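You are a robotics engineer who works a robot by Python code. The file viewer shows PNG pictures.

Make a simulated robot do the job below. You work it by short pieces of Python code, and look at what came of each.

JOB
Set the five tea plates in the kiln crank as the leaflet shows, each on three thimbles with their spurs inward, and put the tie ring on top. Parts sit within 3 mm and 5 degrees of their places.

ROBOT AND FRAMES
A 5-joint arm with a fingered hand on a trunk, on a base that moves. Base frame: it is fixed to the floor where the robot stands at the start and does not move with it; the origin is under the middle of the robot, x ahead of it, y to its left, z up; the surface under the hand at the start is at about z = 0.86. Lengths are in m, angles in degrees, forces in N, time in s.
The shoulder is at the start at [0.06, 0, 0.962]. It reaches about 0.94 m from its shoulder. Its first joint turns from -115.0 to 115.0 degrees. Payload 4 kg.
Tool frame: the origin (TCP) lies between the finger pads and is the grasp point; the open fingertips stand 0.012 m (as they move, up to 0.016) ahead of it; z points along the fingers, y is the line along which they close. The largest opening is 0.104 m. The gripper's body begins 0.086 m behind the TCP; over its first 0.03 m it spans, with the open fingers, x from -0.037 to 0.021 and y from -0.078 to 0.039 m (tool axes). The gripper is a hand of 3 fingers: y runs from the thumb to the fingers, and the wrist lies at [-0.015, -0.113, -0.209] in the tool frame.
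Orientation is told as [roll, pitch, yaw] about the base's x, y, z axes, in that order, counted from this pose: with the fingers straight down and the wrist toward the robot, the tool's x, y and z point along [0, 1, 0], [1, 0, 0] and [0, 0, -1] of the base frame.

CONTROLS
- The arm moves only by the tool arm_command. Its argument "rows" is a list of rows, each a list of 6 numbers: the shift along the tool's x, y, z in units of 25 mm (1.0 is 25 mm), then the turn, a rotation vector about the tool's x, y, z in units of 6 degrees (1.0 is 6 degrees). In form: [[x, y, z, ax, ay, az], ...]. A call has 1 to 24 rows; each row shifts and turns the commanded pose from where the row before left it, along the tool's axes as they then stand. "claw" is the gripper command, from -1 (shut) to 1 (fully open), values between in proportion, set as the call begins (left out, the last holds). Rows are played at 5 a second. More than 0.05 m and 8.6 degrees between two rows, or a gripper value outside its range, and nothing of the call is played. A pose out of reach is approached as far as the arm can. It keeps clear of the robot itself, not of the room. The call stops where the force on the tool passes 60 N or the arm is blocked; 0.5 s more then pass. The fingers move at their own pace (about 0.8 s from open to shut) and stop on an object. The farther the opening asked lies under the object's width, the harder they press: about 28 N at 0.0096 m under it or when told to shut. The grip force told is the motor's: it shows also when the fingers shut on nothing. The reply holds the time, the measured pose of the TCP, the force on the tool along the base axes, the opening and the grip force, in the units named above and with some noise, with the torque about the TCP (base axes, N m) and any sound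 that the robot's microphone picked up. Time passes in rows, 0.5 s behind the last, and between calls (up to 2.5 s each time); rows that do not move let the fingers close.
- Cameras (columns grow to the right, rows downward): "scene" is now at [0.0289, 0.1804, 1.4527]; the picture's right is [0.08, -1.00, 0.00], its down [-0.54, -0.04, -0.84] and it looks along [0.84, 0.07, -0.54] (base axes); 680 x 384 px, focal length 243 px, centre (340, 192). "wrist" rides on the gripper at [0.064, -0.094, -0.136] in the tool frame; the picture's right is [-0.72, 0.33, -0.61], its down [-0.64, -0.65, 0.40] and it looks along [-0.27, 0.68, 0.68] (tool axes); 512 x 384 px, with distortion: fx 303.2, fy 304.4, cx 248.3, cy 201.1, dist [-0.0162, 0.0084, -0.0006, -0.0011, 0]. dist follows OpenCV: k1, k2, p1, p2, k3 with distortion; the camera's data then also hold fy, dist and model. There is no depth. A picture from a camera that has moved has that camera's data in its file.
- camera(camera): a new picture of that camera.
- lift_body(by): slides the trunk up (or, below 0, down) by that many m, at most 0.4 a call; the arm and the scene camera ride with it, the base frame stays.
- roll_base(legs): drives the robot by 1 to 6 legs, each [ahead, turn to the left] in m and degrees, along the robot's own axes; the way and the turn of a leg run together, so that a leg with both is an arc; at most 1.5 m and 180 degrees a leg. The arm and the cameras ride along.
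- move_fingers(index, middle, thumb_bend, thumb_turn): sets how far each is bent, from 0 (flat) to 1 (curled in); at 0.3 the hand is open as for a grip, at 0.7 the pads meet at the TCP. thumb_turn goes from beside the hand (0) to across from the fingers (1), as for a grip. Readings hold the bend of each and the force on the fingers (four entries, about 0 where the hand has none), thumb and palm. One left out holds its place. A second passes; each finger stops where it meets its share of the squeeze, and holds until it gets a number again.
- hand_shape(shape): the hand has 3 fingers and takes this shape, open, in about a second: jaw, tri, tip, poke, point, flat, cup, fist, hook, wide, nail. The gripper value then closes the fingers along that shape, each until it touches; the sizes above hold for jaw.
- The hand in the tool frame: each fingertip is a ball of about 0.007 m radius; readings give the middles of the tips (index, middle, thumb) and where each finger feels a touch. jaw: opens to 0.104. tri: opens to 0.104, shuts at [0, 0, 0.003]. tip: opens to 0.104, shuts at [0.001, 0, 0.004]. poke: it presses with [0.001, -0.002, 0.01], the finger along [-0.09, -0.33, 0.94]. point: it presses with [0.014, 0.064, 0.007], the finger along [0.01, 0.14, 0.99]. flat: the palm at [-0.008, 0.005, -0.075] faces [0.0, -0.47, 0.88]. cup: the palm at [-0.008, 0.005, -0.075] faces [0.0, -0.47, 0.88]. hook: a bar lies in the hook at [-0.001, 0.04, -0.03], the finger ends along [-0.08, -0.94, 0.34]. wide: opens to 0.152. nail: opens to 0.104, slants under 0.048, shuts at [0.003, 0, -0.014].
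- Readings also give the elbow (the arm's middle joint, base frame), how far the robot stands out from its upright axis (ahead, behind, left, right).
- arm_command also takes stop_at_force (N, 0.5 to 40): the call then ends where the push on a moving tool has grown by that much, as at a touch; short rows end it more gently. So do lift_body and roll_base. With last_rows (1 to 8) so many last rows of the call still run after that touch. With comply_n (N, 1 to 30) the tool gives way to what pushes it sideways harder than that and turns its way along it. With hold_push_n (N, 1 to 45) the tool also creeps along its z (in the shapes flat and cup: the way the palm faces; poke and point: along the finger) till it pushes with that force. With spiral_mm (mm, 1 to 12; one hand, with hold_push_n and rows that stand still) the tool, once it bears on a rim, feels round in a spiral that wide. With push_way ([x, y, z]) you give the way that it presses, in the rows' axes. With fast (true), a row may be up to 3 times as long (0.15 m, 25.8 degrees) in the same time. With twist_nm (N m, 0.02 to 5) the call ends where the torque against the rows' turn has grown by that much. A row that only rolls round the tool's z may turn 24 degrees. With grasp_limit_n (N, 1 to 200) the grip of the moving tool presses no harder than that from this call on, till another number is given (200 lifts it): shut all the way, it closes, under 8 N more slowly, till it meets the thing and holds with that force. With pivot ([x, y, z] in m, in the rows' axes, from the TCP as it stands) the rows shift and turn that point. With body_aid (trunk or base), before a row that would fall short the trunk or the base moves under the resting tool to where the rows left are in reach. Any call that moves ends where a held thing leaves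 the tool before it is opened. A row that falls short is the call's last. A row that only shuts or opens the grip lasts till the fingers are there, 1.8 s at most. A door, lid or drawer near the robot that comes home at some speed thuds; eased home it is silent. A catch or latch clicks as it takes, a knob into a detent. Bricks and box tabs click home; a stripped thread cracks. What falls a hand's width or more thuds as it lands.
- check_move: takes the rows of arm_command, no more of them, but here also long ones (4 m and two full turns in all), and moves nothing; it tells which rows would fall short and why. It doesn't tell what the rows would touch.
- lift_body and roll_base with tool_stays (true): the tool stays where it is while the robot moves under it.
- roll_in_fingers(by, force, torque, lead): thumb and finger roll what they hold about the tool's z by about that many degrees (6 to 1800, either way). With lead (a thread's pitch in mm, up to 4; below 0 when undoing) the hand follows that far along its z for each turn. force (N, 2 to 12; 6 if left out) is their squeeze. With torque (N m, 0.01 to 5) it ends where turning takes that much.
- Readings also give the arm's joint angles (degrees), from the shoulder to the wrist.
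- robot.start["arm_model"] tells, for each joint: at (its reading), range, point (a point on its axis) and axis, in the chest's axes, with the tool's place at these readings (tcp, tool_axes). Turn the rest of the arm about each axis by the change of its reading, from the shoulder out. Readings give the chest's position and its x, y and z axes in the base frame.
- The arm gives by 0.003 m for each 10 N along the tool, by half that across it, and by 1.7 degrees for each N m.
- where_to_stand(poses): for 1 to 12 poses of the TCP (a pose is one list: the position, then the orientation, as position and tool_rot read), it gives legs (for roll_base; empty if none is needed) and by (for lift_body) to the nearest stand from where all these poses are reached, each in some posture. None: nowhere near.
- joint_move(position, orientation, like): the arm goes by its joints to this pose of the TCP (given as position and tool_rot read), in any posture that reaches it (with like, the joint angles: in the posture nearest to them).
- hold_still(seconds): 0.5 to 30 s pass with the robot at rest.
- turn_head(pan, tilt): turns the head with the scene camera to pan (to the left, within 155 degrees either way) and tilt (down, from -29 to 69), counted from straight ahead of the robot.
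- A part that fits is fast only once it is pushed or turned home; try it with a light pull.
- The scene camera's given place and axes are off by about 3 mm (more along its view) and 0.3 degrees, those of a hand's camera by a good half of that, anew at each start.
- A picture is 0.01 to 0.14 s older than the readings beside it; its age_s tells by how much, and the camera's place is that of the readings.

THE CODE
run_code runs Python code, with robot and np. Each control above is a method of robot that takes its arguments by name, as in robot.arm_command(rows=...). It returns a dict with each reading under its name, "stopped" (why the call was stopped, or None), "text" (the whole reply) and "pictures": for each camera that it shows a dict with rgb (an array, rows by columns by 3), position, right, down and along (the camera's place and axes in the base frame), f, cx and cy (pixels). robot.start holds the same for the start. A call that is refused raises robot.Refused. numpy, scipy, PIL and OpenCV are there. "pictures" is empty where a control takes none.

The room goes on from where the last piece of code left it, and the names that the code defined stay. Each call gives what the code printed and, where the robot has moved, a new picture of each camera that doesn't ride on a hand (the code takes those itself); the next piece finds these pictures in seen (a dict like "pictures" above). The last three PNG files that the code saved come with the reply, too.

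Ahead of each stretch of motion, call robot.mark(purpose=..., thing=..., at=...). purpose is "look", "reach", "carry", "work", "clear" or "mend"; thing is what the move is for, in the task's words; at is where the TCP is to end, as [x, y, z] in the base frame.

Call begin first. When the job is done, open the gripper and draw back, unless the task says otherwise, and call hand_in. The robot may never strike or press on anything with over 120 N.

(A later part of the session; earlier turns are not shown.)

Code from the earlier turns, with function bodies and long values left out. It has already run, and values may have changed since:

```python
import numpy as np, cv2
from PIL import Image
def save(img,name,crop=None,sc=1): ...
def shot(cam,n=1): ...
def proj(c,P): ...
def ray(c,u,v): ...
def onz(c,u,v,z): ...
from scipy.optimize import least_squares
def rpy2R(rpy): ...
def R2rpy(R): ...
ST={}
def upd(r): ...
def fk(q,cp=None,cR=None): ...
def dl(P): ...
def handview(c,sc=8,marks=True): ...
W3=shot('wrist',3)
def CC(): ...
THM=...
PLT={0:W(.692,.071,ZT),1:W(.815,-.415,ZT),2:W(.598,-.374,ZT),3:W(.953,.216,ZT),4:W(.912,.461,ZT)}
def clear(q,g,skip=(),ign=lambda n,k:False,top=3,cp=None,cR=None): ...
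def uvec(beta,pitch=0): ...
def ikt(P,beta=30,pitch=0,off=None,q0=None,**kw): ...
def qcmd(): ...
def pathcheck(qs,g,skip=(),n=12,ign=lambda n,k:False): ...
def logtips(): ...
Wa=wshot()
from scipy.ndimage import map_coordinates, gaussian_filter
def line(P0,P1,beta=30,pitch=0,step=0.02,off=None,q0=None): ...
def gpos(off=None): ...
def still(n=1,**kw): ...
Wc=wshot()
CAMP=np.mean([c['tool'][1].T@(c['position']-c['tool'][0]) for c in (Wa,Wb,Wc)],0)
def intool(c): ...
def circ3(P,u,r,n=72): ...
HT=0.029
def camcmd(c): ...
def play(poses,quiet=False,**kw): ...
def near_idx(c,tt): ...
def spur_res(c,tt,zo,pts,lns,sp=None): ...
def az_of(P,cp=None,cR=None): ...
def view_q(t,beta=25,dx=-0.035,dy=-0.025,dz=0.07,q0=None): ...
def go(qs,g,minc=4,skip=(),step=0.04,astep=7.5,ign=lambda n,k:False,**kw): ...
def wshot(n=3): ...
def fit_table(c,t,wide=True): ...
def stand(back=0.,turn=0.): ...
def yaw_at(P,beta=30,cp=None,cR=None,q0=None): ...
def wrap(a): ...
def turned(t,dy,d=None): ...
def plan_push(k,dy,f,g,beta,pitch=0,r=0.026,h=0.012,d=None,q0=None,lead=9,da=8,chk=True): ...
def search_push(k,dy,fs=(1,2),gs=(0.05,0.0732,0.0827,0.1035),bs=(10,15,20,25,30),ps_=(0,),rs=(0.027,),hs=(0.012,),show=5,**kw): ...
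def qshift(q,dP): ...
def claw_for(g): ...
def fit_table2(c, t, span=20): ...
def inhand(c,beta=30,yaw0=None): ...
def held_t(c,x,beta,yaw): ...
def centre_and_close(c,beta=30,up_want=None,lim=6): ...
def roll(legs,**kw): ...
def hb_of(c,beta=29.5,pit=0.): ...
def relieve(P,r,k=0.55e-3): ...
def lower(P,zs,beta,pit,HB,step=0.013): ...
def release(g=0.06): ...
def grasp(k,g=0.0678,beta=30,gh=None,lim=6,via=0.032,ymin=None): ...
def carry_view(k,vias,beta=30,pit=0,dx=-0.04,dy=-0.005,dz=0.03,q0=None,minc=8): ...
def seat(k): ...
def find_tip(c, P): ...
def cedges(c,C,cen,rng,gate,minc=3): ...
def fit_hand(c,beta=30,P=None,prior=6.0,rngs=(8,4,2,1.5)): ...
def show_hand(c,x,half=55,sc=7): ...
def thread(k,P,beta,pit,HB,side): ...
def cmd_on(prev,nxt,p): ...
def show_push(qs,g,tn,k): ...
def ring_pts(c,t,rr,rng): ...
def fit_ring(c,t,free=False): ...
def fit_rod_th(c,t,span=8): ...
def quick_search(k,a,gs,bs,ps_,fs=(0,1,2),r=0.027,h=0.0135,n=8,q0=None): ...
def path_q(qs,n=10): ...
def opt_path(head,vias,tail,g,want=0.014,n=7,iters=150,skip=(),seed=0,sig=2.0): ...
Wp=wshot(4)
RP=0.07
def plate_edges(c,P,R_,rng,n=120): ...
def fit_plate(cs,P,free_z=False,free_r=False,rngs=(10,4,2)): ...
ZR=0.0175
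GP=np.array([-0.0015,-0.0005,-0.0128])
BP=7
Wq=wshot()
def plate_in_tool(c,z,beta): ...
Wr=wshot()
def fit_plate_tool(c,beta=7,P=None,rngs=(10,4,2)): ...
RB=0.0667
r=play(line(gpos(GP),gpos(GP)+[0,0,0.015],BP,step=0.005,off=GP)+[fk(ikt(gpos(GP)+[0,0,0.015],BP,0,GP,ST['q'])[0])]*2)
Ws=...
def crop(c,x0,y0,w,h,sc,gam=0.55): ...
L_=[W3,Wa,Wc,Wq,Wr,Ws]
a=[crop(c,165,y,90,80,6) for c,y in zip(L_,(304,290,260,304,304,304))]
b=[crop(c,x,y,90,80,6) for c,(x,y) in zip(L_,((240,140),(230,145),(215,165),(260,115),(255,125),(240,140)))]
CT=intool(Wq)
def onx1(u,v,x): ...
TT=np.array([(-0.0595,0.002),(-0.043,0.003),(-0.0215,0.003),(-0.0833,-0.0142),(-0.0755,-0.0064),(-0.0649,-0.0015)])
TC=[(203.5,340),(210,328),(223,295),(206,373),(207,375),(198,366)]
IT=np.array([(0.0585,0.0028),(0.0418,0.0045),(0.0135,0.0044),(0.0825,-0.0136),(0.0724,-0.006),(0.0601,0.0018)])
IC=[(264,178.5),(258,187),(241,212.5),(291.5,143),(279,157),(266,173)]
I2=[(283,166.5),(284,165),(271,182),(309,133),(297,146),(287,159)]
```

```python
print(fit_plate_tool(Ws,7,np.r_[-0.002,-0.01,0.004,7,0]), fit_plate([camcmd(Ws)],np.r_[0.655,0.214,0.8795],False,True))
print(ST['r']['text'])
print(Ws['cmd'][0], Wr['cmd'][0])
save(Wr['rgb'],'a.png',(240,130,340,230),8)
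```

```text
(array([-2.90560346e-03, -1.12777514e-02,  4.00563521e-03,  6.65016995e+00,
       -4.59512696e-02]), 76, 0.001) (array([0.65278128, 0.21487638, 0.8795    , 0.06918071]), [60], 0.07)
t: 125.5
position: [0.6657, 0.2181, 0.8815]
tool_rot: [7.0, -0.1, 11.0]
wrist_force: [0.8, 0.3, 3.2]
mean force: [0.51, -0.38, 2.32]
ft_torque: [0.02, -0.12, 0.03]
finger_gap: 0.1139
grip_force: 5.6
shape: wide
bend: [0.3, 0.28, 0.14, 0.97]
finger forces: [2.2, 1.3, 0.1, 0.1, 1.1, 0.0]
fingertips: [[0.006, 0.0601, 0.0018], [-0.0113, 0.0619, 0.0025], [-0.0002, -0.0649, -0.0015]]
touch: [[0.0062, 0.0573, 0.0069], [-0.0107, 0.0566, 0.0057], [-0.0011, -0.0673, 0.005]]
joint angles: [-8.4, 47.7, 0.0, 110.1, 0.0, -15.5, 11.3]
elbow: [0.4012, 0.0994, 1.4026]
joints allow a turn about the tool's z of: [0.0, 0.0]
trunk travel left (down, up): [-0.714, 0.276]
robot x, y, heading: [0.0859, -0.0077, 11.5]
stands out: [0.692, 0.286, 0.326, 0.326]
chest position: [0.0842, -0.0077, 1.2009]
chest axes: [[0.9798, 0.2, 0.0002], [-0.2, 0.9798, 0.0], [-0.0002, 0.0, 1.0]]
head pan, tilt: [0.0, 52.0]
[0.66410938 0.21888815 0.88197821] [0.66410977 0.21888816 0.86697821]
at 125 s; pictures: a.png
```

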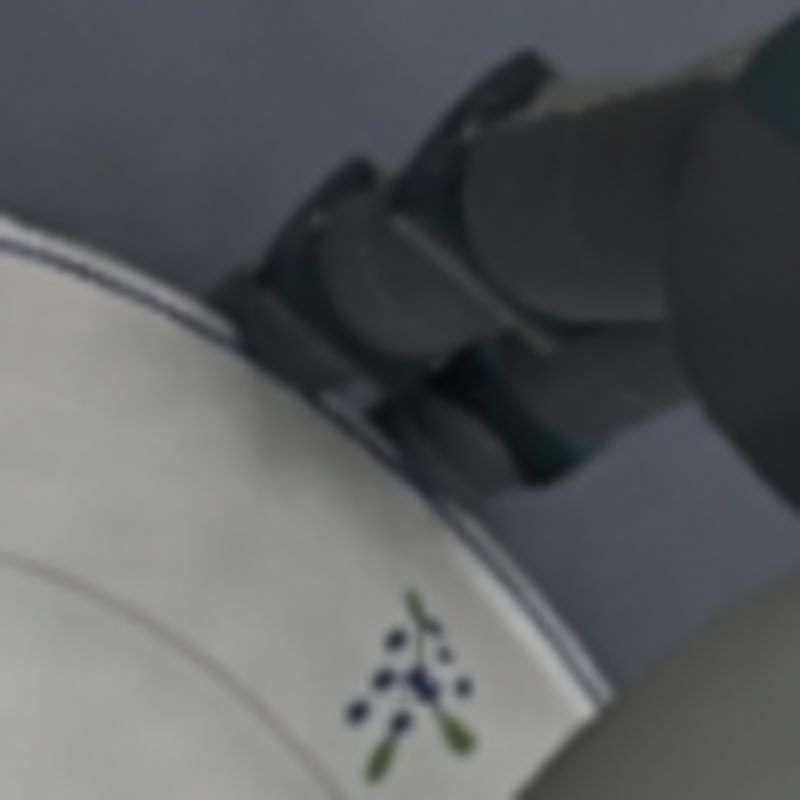

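```python
PLT[0][:2]=[0.6542,0.2148]
robot.mark(purpose='mend',thing='tea plate that slipped from the grip',at=[0.654,0.215,0.865])
r=still(1,claw=1,grasp_limit_n=200); logtips(); assert r['finger_gap']>0.145
GP=np.array([-0.0015,0.004,-0.0128]); PP=-2; Pp=PLT[0]+[0,0,0.0150]
r=play([fk(ikt(Pp+[0,0,dz],BP,PP,GP,ST['q'])[0]) for dz in (0.013,0.008,0.003,0.0)])
Wq=wshot(); print('before',fit_plate_tool(Wq,7,np.r_[GP+[0,0,-0.003],7,PP]))
r=still(1,claw=-1,grasp_limit_n=16); logtips(); print(r.get('touch'))
r=still(3); logtips(); print(r.get('touch'),r.get('mean force'))
Wr=wshot(); print('closed',fit_plate_tool(Wr,7,np.r_[GP+[0,0,-0.003],7,PP]))
Image.fromarray(np.hstack([crop(Wr,165,304,90,80,7),crop(Wr,255,125,90,80,7)])).save('a.png')
```

```text
t 127.0 p [0.6658, 0.2182, 0.8815] rot [7.0, -0.1, 11.0] F [0.6, 0.4, 0.1] gap 0.1519 grip 0.0 stop None
gap 0.1519 bend [0.14, 0.16, 0.0, 1.0] tips [[0.0064, 0.083, -0.0132], [-0.0108, 0.0836, -0.0131], [0.0, -0.084, -0.0146]] ff [0.0, 0.0, 0.1, 0.0, 0.0, 0.1]
t 128.3 p [0.649, 0.2168, 0.8623] rot [6.8, 2.1, 10.9] F [-0.3, 0.3, -0.2] gap 0.152 grip 0.0 stop None
before (array([-5.21690016e-04,  1.44835514e-03, -1.58228574e-02,  6.60061503e+00,
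       -2.25565435e+00]), 81, 0.0)
t 129.4 p [0.6521, 0.2151, 0.8646] rot [6.9, 1.3, 10.8] F [1.6, 0.3, 4.9] gap 0.142 grip 0.0 stop None
gap 0.142 bend [0.19, 0.2, 0.0, 1.0] tips [[0.0065, 0.0754, -0.0103], [-0.0112, 0.0764, -0.0059], [-0.0008, -0.079, -0.0113]] ff [0.1, 5.1, 0.0, 0.1, 0.1, 0.0]
[None, [-0.0153, 0.0808, 0.0013], None]
t 130.2 p [0.6527, 0.2143, 0.8644] rot [6.8, 0.7, 11.0] F [2.2, 0.0, 8.3] gap 0.1396 grip 0.0 stop None
gap 0.1396 bend [0.18, 0.21, 0.0, 1.0] tips [[0.0058, 0.0785, -0.01], [-0.0097, 0.0757, -0.0045], [-0.0003, -0.0797, -0.0108]] ff [0.0, 8.5, 0.1, 0.0, 0.0, 0.0]
[None, [-0.0149, 0.0795, 0.0029], None] [1.96, 0.74, 6.78]
closed (array([ 4.59481148e-04, -1.53767604e-03, -1.11610994e-02,  6.59824969e+00,
       -7.85858428e-01]), 78, 0.002)
at 131 s; pictures: scene, a.png
```

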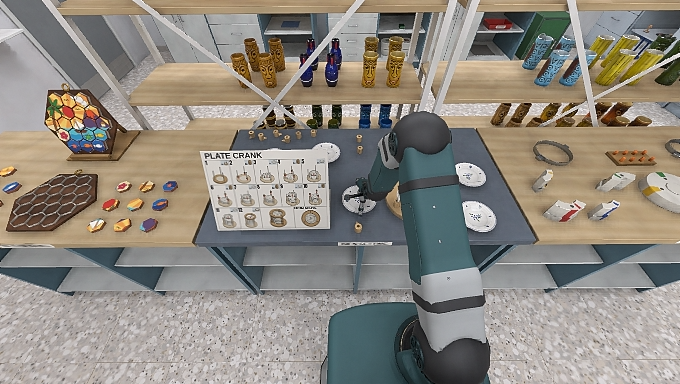

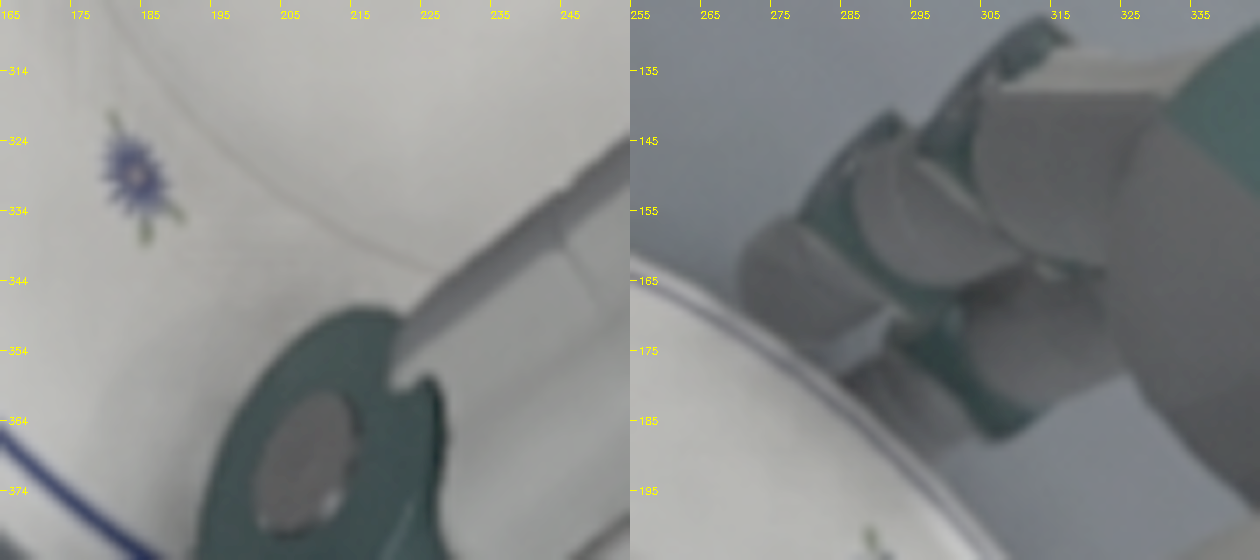

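```python
GP=np.array([-0.001,-0.0005,-0.0128]); PP=1.0; Pp=PLT[0]+[0,0,0.0162]
r=play([fk(ikt(Pp,BP,p,GP,ST['q'])[0]) for p in (-1,0,1,1,1)]); logtips(); print(r.get('touch'),r.get('mean force'))
r=still(3); logtips(); print(r.get('touch'),r.get('mean force'))
Wr=wshot(); print('closed',fit_plate_tool(Wr,7,np.r_[GP,7,PP]),Wr['cmd'][0])
Image.fromarray(np.hstack([crop(Wr,165,304,90,80,7),crop(Wr,255,125,90,80,7)])).save('a.png')
```

```text
t 132.8 p [0.6564, 0.2165, 0.8663] rot [6.9, -0.6, 11.3] F [0.9, -3.7, 9.7] gap 0.1291 grip 15.9 stop None
gap 0.1291 bend [0.23, 0.24, 0.0, 1.0] tips [[0.0065, 0.0717, -0.0073], [-0.011, 0.0707, -0.0017], [-0.0004, -0.0737, -0.0054]] ff [6.3, 9.9, 0.1, 0.1, 17.8, 0.0]
[[0.006, 0.067, -0.0088], [-0.0104, 0.0667, -0.0073], [-0.0015, -0.0684, -0.0085]] [0.51, -2.01, 9.38]
t 133.4 p [0.6554, 0.2161, 0.868] rot [6.9, -0.7, 11.4] F [0.7, -3.4, 8.3] gap 0.1292 grip 15.9 stop None
gap 0.1292 bend [0.23, 0.24, 0.0, 1.0] tips [[0.0052, 0.0718, -0.0071], [-0.0107, 0.0705, -0.0003], [-0.0006, -0.0748, -0.0071]] ff [7.6, 10.6, 0.0, 0.0, 18.4, 0.0]
[[0.0057, 0.0664, -0.0087], [-0.0113, 0.0674, -0.0051], [0.0003, -0.0684, -0.0089]] [0.9, -3.14, 9.18]
closed (array([-5.63125635e-04, -1.40598576e-03, -1.02158868e-02,  6.83438297e+00,
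       -4.77386779e-01]), 80, 0.003) [0.65440071 0.21744434 0.86462792]
at 133 s; pictures: scene, a.png
```

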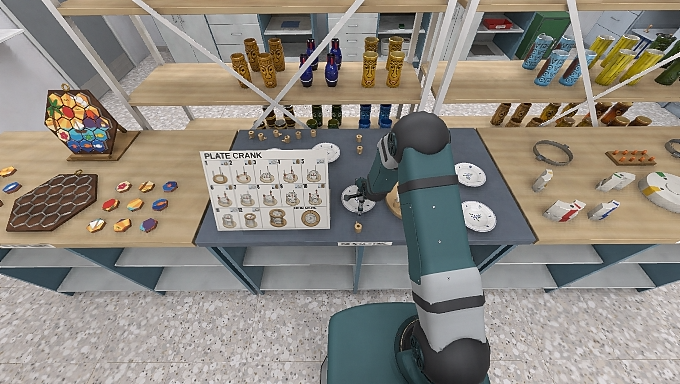

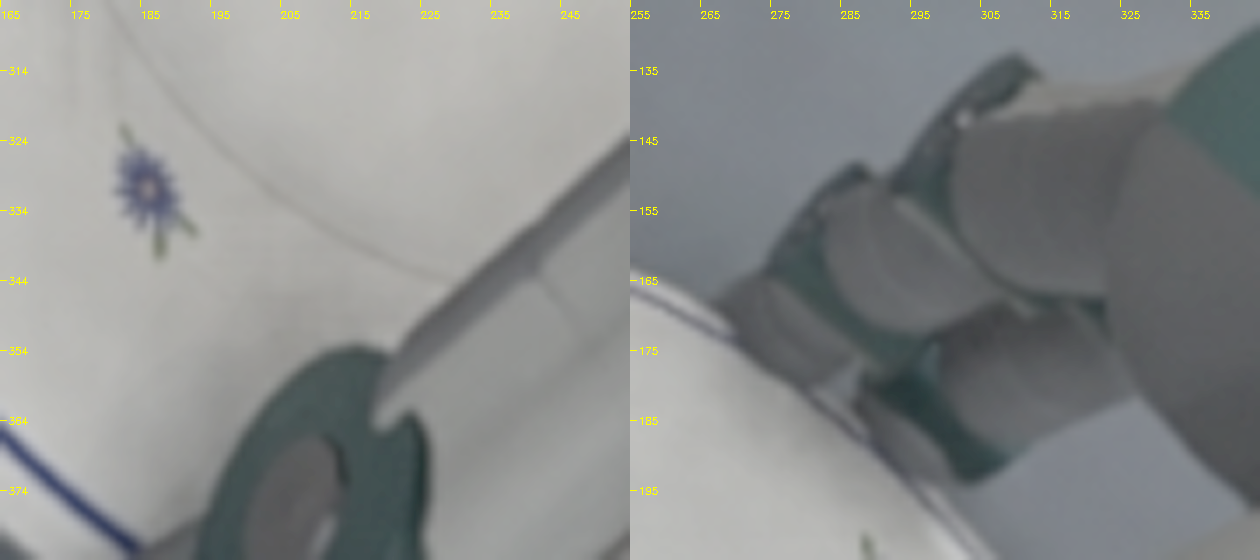

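```python
for i in range(3):
    r=play(line(gpos(GP),gpos(GP)+[0,0,0.003],BP,PP,step=0.0015,off=GP)+[fk(ikt(gpos(GP)+[0,0,0.003],BP,PP,GP,ST['q'])[0])]*2); logtips(); print(r.get('touch'),r.get('mean force'))
    Ws=wshot(1); x=fit_plate_tool(Ws,7,np.r_[GP+[0,0,0.003],7,0]); print(x)
    if r['finger_gap']<0.124: break
Image.fromarray(np.hstack([crop(Ws,165,304,90,80,7),crop(Ws,255,125,90,80,7)])).save('a.png')
```

```text
t 134.3 p [0.6553, 0.2163, 0.8683] rot [6.9, -0.6, 11.4] F [0.6, -2.7, 6.7] gap 0.129 grip 16.0 stop None
gap 0.129 bend [0.23, 0.24, 0.0, 1.0] tips [[0.0052, 0.0718, -0.0071], [-0.0107, 0.0705, -0.0003], [0.0002, -0.0737, -0.0064]] ff [7.4, 10.1, 0.0, 0.0, 18.4, 0.1]
[[0.0056, 0.0671, -0.0076], [-0.0108, 0.0669, -0.0061], [-0.001, -0.0682, -0.0082]] [0.49, -2.68, 6.88]
(array([-4.37110474e-04, -1.46388666e-03, -9.96325894e-03,  6.84180953e+00,
       -5.87756738e-01]), 81, 0.0)
t 135.2 p [0.6545, 0.2171, 0.8704] rot [6.9, -0.7, 11.4] F [0.2, 0.3, 2.5] gap 0.1289 grip 16.0 stop None
gap 0.1289 bend [0.23, 0.24, 0.0, 1.0] tips [[0.006, 0.0722, -0.0054], [-0.0107, 0.0705, -0.0003], [0.0002, -0.0737, -0.0064]] ff [7.5, 10.1, 0.0, 0.1, 17.2, 0.0]
[[0.0065, 0.0676, -0.0082], [-0.0102, 0.0667, -0.0057], [-0.0002, -0.069, -0.0066]] [0.31, -0.91, 3.64]
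(array([-6.25686563e-05, -1.73103594e-03, -8.88339658e-03,  6.76102874e+00,
       -1.55248201e+00]), 80, 0.0)
t 136.5 p [0.6566, 0.2178, 0.8749] rot [6.9, -0.6, 11.3] F [2.8, -1.0, 8.5] gap 0.1173 grip 16.2 stop None
gap 0.1173 bend [0.27, 0.3, 0.09, 0.97] tips [[0.0061, 0.0668, -0.003], [-0.0107, 0.0605, 0.0027], [-0.0002, -0.0665, -0.0021]] ff [7.0, 7.3, 0.1, 0.1, 18.0, 0.0]
[[0.006, 0.0607, -0.0109], [-0.0117, 0.0606, -0.0144], [-0.0027, -0.0698, 0.0034]] [2.25, -0.29, 8.24]
(array([ 3.03267934e-04, -6.87430469e-03, -6.63222713e-03,  6.34565896e+00,
       -7.94219077e+00]), 84, 0.001)
at 136 s; pictures: scene, a.png
```

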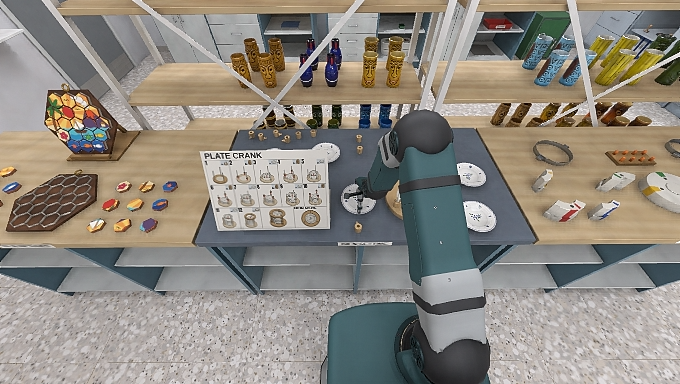

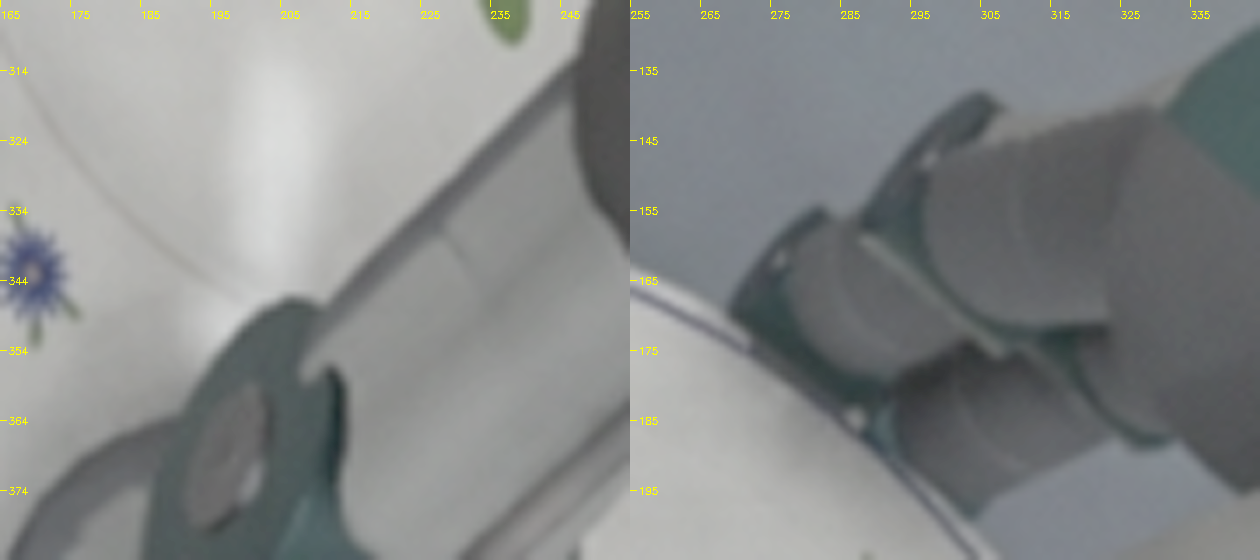

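```python
x0=fit_plate_tool(Ws,7,np.r_[0,-0.007,-0.0066,6.3,-7.9])[0]
for i in range(2):
    r=upd(robot.hold_still(seconds=2)); logtips(); print(r.get('touch'),r['wrist_force'],r.get('mean force'),r['ft_torque'])
    c=wshot(2); print(fit_plate_tool(c,7,x0)[0].round(4))
Image.fromarray(np.hstack([crop(Ws,150,304,100,80,7),crop(c,150,304,100,80,7)])).save('a.png')
Sx=shot('scene',8); Sx['tool']=(ST['p'].copy(),ST['R'].copy()); Image.fromarray(handview(Sx,9,False)).save('b.png')
```

```text
gap 0.1089 bend [0.3, 0.35, 0.38, 0.97] tips [[0.0063, 0.0607, -0.0003], [-0.0106, 0.053, 0.0042], [0.0005, -0.06, -0.0005]] ff [7.5, 5.5, 0.1, 0.0, 14.6, 0.0]
[[0.0071, 0.055, -0.015], [-0.0108, 0.0557, -0.0128], [-0.0045, -0.0636, 0.007]] [4.8, 1.8, 16.2] [5.21, 0.33, 14.69] [-0.18, 0.69, 0.04]
[-3.00000e-04 -1.19000e-02 -3.60000e-03  6.11850e+00 -1.03713e+01]
gap 0.1083 bend [0.31, 0.36, 0.38, 0.97] tips [[0.0063, 0.0607, -0.0003], [-0.0117, 0.052, 0.0037], [0.0005, -0.059, 0.0004]] ff [6.7, 4.3, 0.0, 0.2, 12.8, 0.0]
[[0.0073, 0.0541, -0.0131], [-0.0115, 0.0549, -0.0119], [-0.0038, -0.0645, 0.0074]] [5.2, 0.3, 17.3] [5.95, 1.0, 17.0] [-0.21, 0.75, 0.0]
[-2.00000e-04 -1.27000e-02 -3.40000e-03  6.33050e+00 -1.07139e+01]
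(np.int64(310), np.int64(148)) cam in tool [ 0.16  -0.589 -0.774]
at 140 s; pictures: scene, a.png, b.png
```

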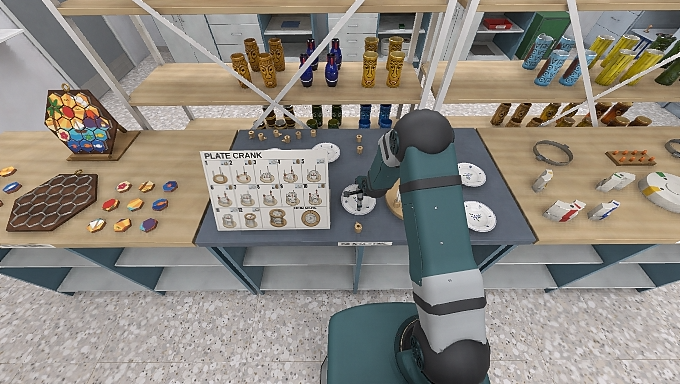

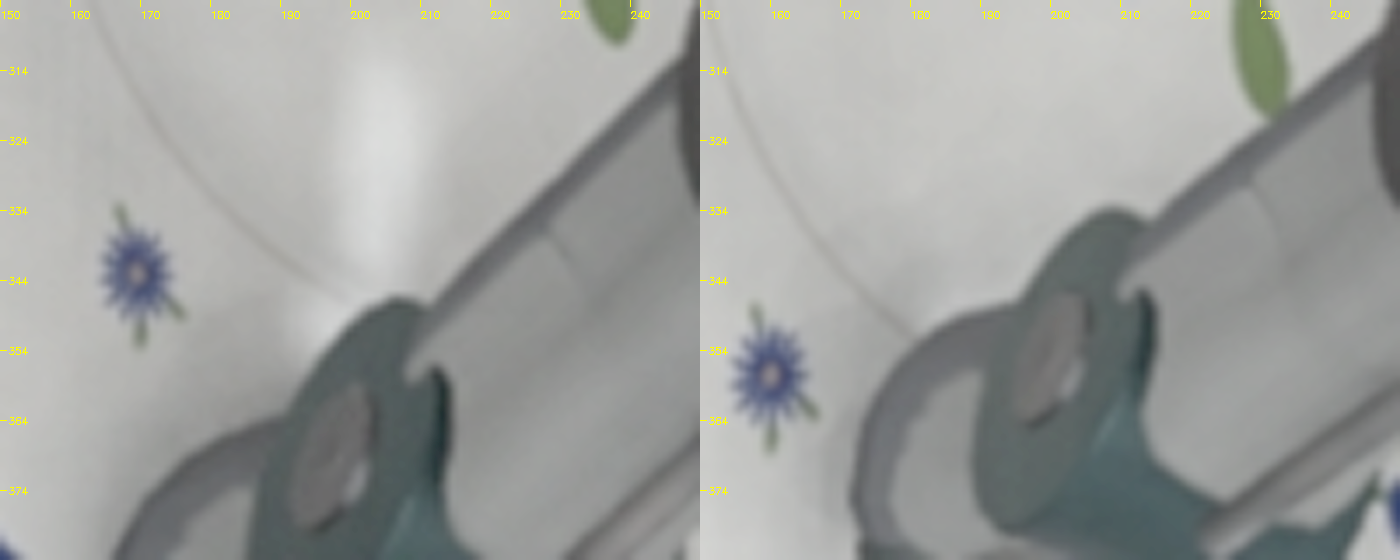

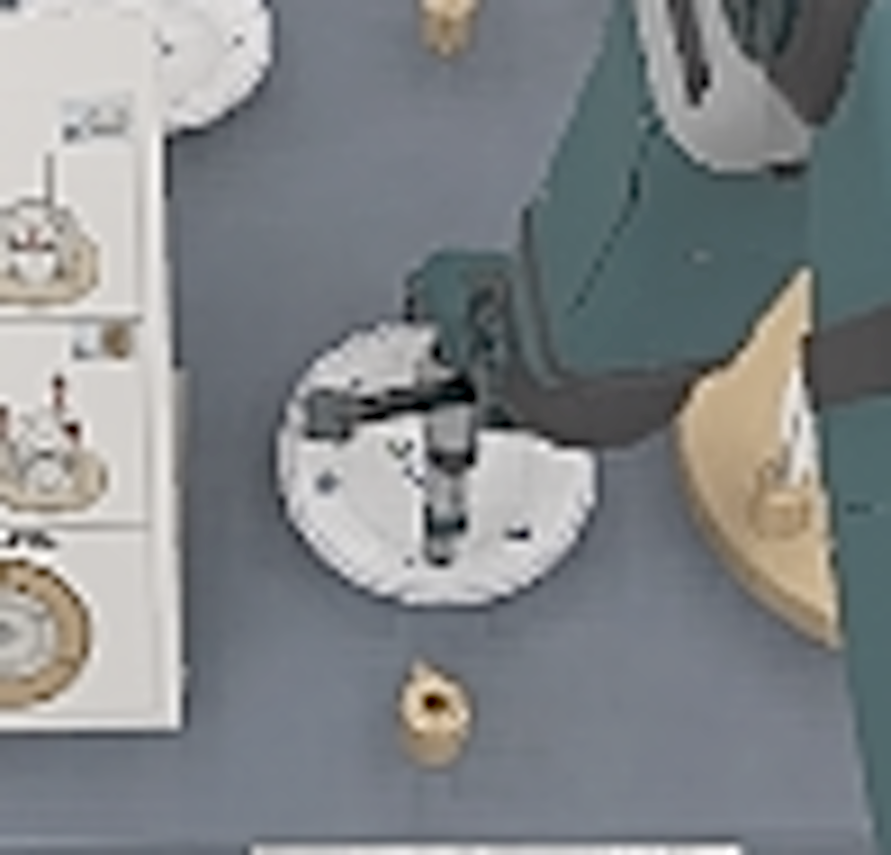

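```python
r=still(1,claw=0.56,grasp_limit_n=200); logtips()
r=still(1,claw=0.75); r=still(1,claw=1); logtips()
c=wshot(2); x,n,e=fit_plate_tool(c,7,np.r_[0,-0.012,-0.005,7,1]); p,R=c['cmd']; Pc=p+R@x[:3]; print(x.round(4),n,Pc.round(4),c['dev'])
```

```text
t 142.4 p [0.658, 0.2182, 0.8796] rot [7.0, -0.3, 11.3] F [-0.7, -0.8, 0.0] gap 0.1176 grip 0.0 stop None
gap 0.1176 bend [0.27, 0.27, 0.08, 0.97] tips [[0.0053, 0.0654, -0.0013], [-0.011, 0.066, -0.0003], [-0.0002, -0.0673, -0.0019]] ff [0.0, 0.1, 0.0, 0.1, 0.0, 0.0]
t 143.2 p [0.6579, 0.2182, 0.8795] rot [7.0, -0.3, 11.3] F [-1.1, -0.2, 0.4] gap 0.132 grip 0.0 stop None
t 144.0 p [0.6579, 0.2182, 0.8795] rot [7.0, -0.3, 11.3] F [0.1, 0.1, 0.4] gap 0.1515 grip 0.0 stop None
gap 0.1515 bend [0.14, 0.16, 0.0, 1.0] tips [[0.0061, 0.0829, -0.0142], [-0.0105, 0.0826, -0.0138], [-0.0004, -0.0836, -0.0154]] ff [0.1, 0.1, 0.0, 0.0, 0.1, 0.1]
[ 3.0000e-04 -4.6800e-02  2.5000e-03  6.4424e+00  1.8170e-01] 73 [0.6085 0.2089 0.8703] [4.8135437  1.12792359 6.68350107]
at 144 s; pictures: scene
```

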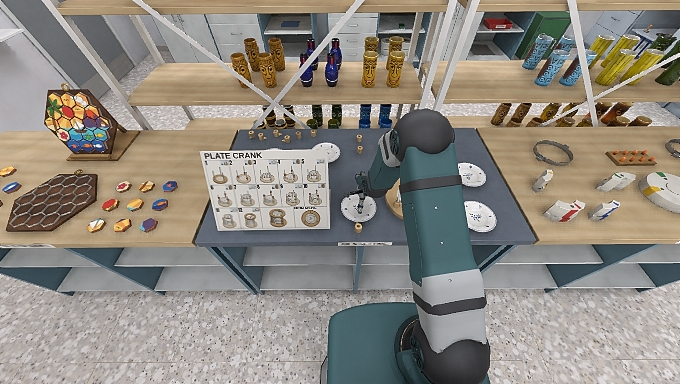

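```python
def resync(c=None):
    c=wshot(1) if c is None else c
    R=ST['R']; pc=c['rep']-R@CAMP; pj=fk(ST['q'])[0]; print('resync',(ST['p']-ST['cmd'][0]).round(4),(pc-ST['cmd'][0]).round(4))
    ST['cmd']=((ST['p']+pc)/2,R.copy())
resync(c); c=wshot(3); x,n,e=fit_plate_tool(c,7,np.r_[0,-0.047,0.0025,6.5,0]); p,R=c['cmd']; Pc=p+R@x[:3]; print(x.round(4),n,Pc.round(4),dl(Pc))
Sx=shot('scene',8); save(Sx['rgb'],'a.png',(325,180,395,245),13); save(c['rgb'],'w.png',None,2)
print(proj(Sx,[THM[0][:3]+[0,0,HT],Pc]))
```

```text
resync [0.0035 0.0008 0.0059] [0.0031 0.0008 0.0055]
[ 3.0000e-04 -4.6700e-02  2.6000e-03  6.5761e+00  2.1100e-01] 74 [0.6119 0.2097 0.8765] [0.642 0.08  0.877]
[[356.77865225 224.71559725]
 [356.84871291 206.09550846]]
at 144 s; pictures: a.png, w.png
```

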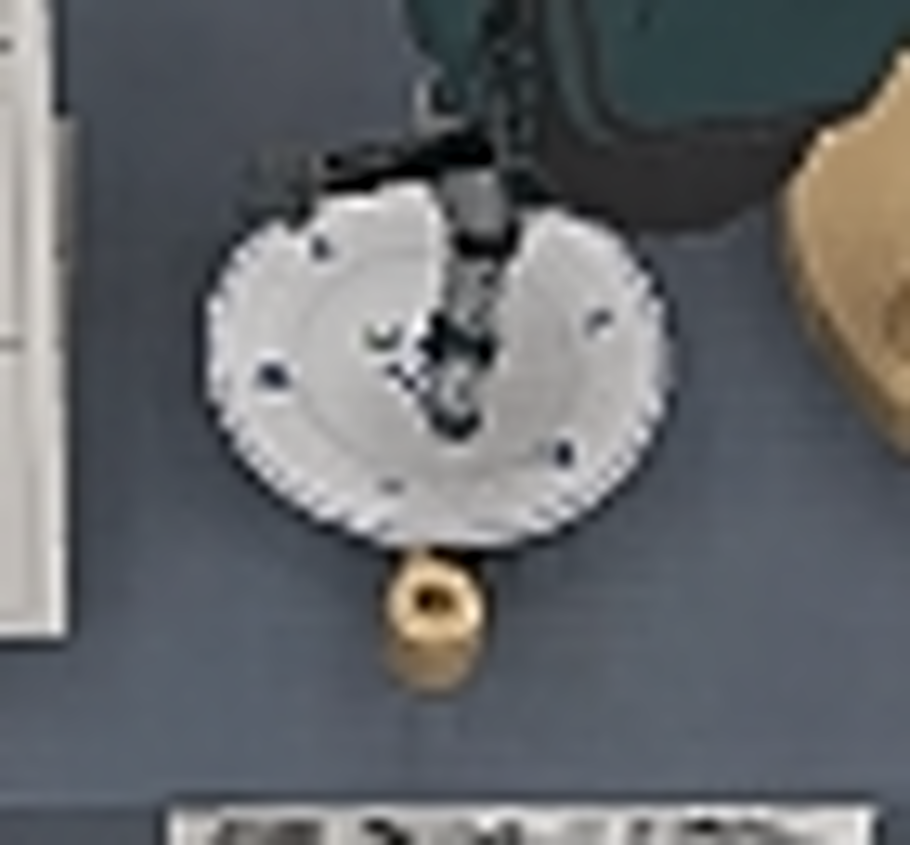

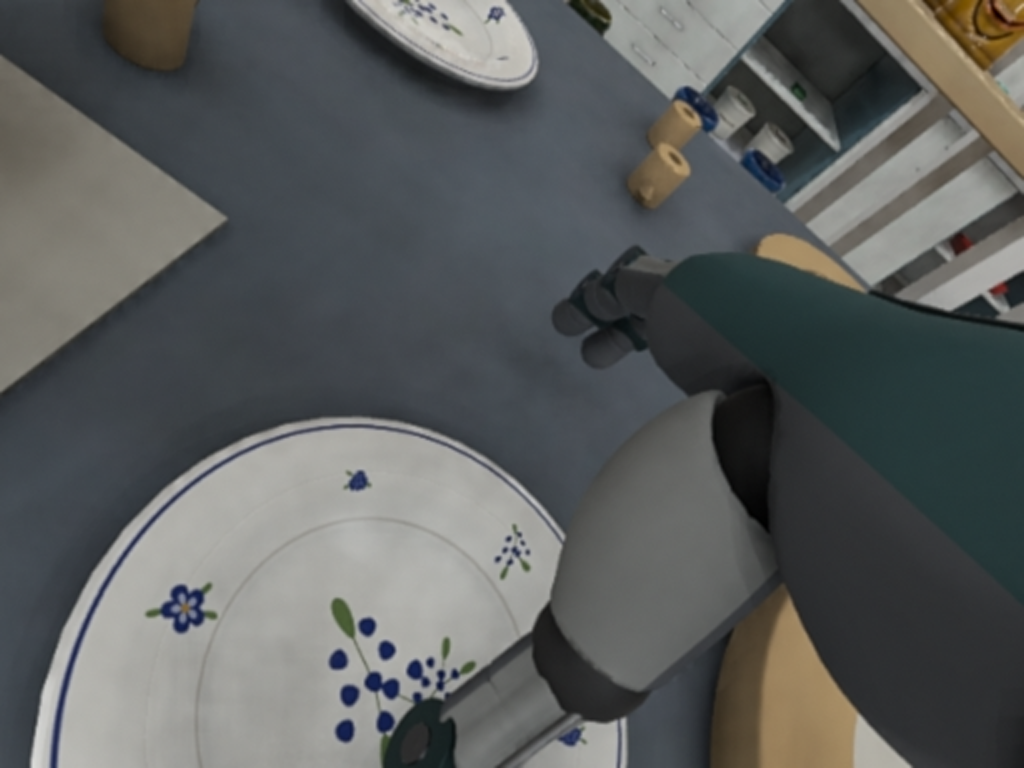

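```python
ZT=0.860
for k in THM:
    if THM[k][2]<0.87: THM[k][2]=ZT
for k in PLT: PLT[k][2]=ZT
PLT[0][:2]=Pc[:2]; THM[0][:2]=onz(Sx,325+432/13-.5,180+600/13-.5,0.889)[:2]+[0.002,0.004]; print(THM[0],dl(THM[0][:3]))
TH_W=np.array([-0.0004,-0.0836,-0.015]); BP=5; PP=2
dirv=np.array([np.cos(np.radians(-20)),np.sin(np.radians(-20)),0]); c0=PLT[0].copy()
def qth(P): 
    q,e=ikt(P,BP,PP,TH_W,ST['q']); assert e<1; return q
A0=c0-0.088*dirv+[0,0,0.0145]; A1=c0-(0.078-0.047)*dirv+[0,0,0.0145]
qs=[qth(c0-0.06*dirv+[0,0,0.04]),qth(A0+[0,0,0.018]),qth(A0)]
print(pathcheck([qcmd()]+qs,0.1482),clear(qth(A1),0.1482,skip=('pl0',)))
r=go(qs,0.1482,minc=2,step=0.02)
r=play(line(A0,A1,BP,PP,step=0.008,off=TH_W),stop_at_force=4)
c=wshot(2); x,n,e=fit_plate_tool(c,5,np.r_[c['cmd'][1].T@(c0+0.047*dirv+[0,0,ZR]-c['cmd'][0]),5,2]); p,R=c['cmd']; Pc=p+R@x[:3]; print(x.round(4),n,Pc.round(4),dl(Pc),c['dev']); save(c['rgb'],'w.png',None,2)
```

```text
[ 0.52009116  0.19613881  0.86       19.8       ] [0.549 0.086 0.86 ]
[(5.7, 'table', 't0'), (6.0, 'pl0', 't1'), (23.4, 'th0', 't0'), (25.4, 'leaflet', 'i0')] [(5.7, 'table', 't0'), (28.2, 'leaflet', 'cam'), (31.9, 'sp0', 't0')]
clear [(5.7, 'table', 't0'), (6.0, 'pl0', 't1'), (23.4, 'th0', 't0'), (25.4, 'leaflet', 'i0')]
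t 145.9 p [0.604, 0.2712, 0.8547] rot [4.8, -2.4, 21.9] F [0.5, 0.7, 1.7] gap 0.1515 grip 0.0 stop None
t 148.8 p [0.6589, 0.2416, 0.8559] rot [4.6, -2.4, 16.8] F [-0.3, 0.6, 1.8] gap 0.1515 grip 0.0 stop None
[-0.0551 -0.0138 -0.0275  4.6238  2.3596] 44 [0.6652 0.1869 0.8846] [0.689 0.047 0.885] [-4.69705817 -3.42069282 -7.55541637]
at 149 s; pictures: scene, w.png
```

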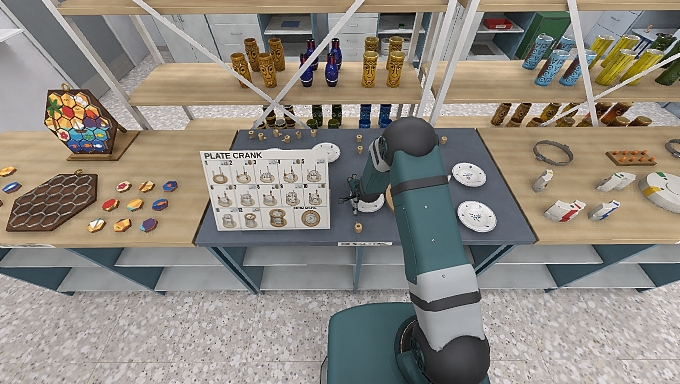

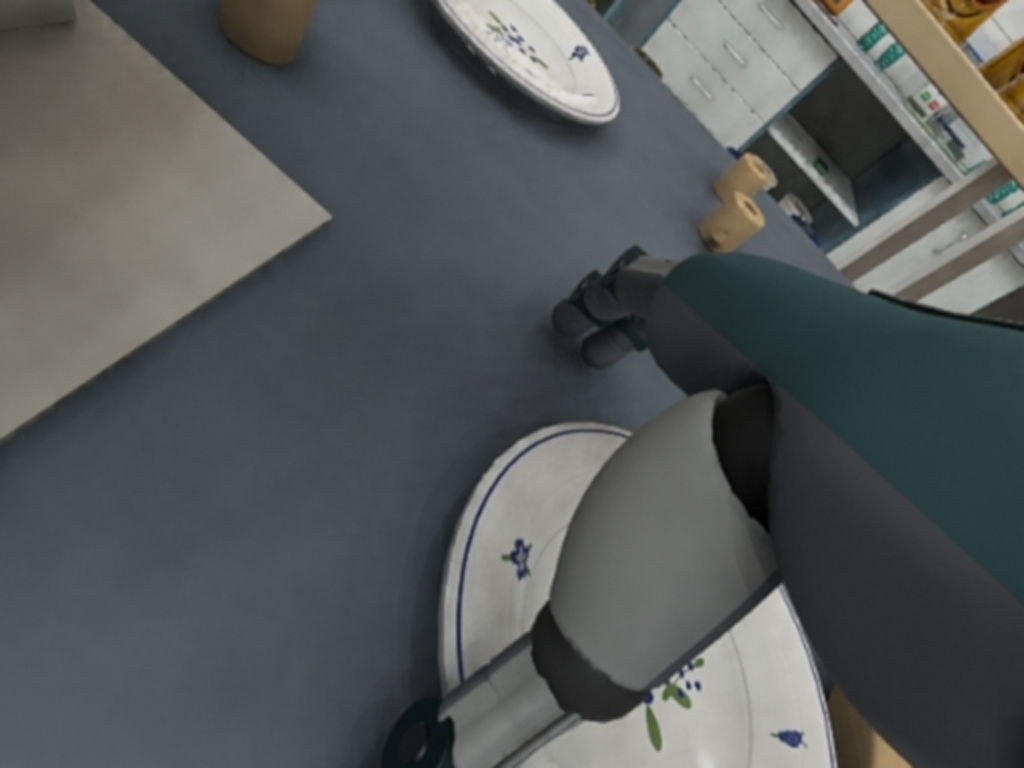

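```python
def T4(p,R): M=np.eye(4); M[:3,:3]=R; M[:3,3]=p; return M
t0_=T4(*Ws['cmd']); m0=T4(Ws['cmd'][0]+[0.0033,0.0008,0.0057],rpy2R([7.0,-0.3,11.3])); M=t0_@np.linalg.inv(m0)@T4(*ST['cmd']); ST['cmd']=(M[:3,3].copy(),M[:3,:3].copy())
print((ST['p']-ST['cmd'][0])*1e3,R2rpy(ST['cmd'][1]))
p,R=ST['cmd']; Pc=p+R@x[:3]; print(Pc); PLT[0][:2]=Pc[:2]
GP=np.array([-0.001,-0.0005,-0.0128]); BP=4; PP=2.0; Pp=PLT[0]+[0,0,0.0182]
q1=qshift(qcmd(),[-0.008,0.002,0.008]); q2,_=ikt(Pp+[-0.004,0.02,0.02],BP,PP,GP,ST['q']); q3,_=ikt(Pp+[0,0,0.012],BP,PP,GP,ST['q'])
robot.mark(purpose='reach',thing='tea plate',at=list(map(float,Pp-[0,0,0.013])))
r=go([q1,q2,q3],0.1482,minc=-5,step=0.02,skip=('pl0',))
c=wshot(2); x,n,e=fit_plate_tool(c,BP,np.r_[GP+[0,0,0.012],BP,PP]); p,R=c['cmd']; Pc=p+R@x[:3]; print(x.round(4),n,Pc.round(4),c['dev']); save(c['rgb'],'w.png',None,2)
```

```text
[-0.81577599 -3.59109149 -1.047249  ] [ 4.93528384 -2.6970071  16.57389285]
[0.66186078 0.18608052 0.87889153]
clear [(-0.8, 'table', 't0'), (20.4, 'sp0', 't0'), (29.3, 'leaflet', 'cam'), (33.8, 'th0', 't0')]
t 150.5 p [0.6621, 0.1879, 0.8783] rot [3.8, -2.0, 12.5] F [-0.1, -0.2, 0.4] gap 0.1515 grip 0.0 stop None
[-4.1000e-03  2.0000e-04 -3.0000e-04  3.6597e+00  1.8692e+00] 76 [0.6635 0.1841 0.8776] [-0.36733771  0.17533263 -0.23025812]
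at 151 s; pictures: scene, w.png
```

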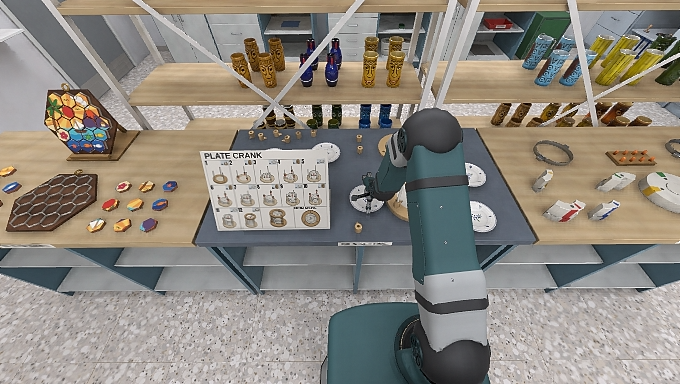

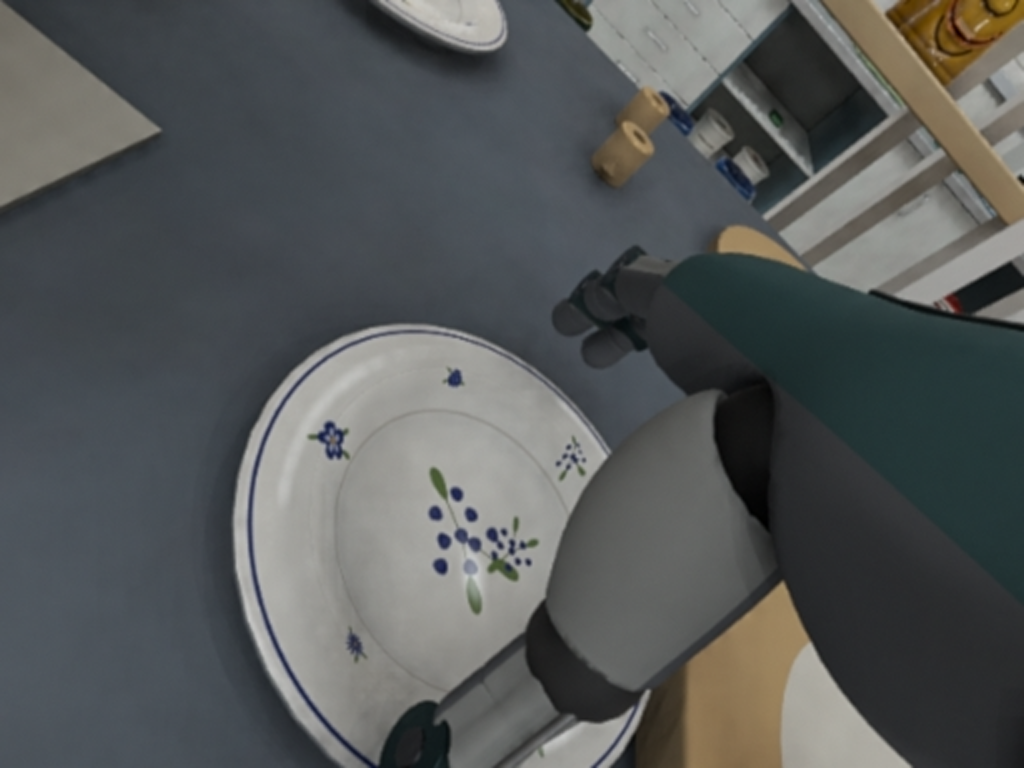

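```python
import inspect
cs=shot('scene',3); cw=wshot(3)
from PIL import Image
Image.fromarray(cs['rgb']).resize((1360,768),Image.LANCZOS).save('s.png')
Image.fromarray(cw['rgb']).resize((1024,768),Image.LANCZOS).save('w.png')
print({k:v for k,v in ST['r'].items() if k not in ('pictures','text')})
```

```text
{'stopped': None, 't': 150.5, 'position': [0.6621, 0.1879, 0.8783], 'tool_rot': [3.8, -2.0, 12.5], 'wrist_force': [-0.1, -0.2, 0.4], 'ft_torque': [0.02, -0.01, -0.01], 'finger_gap': 0.1515, 'grip_force': 0.0, 'shape': 'wide', 'bend': [0.14, 0.16, 0.0, 1.0], 'finger forces': [0.0, 0.0, 0.1, 0.0, 0.0, 0.0], 'fingertips': [[0.0061, 0.0829, -0.0142], [-0.0105, 0.0826, -0.0138], [0.0002, -0.0838, -0.0144]], 'joint angles': [-5.8, 47.3, 0.0, 113.6, 0.0, -20.0, 6.2], 'elbow': [0.4059, 0.0857, 1.404], "joints allow a turn about the tool's z of": [0.0, 0.0], 'trunk travel left (down, up)': [-0.714, 0.276], 'robot x, y, heading': [0.0858, -0.0077, 11.5], 'stands out': [0.701, 0.286, 0.326, 0.326], 'chest position': [0.0844, -0.0069, 1.2011], 'chest axes': [[0.9798, 0.2001, 0.0], [-0.2001, 0.9798, -0.0001], [0.0, 0.0001, 1.0]], 'head pan, tilt': [0.0, 52.0]}
at 151 s; pictures: s.png, w.png
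```

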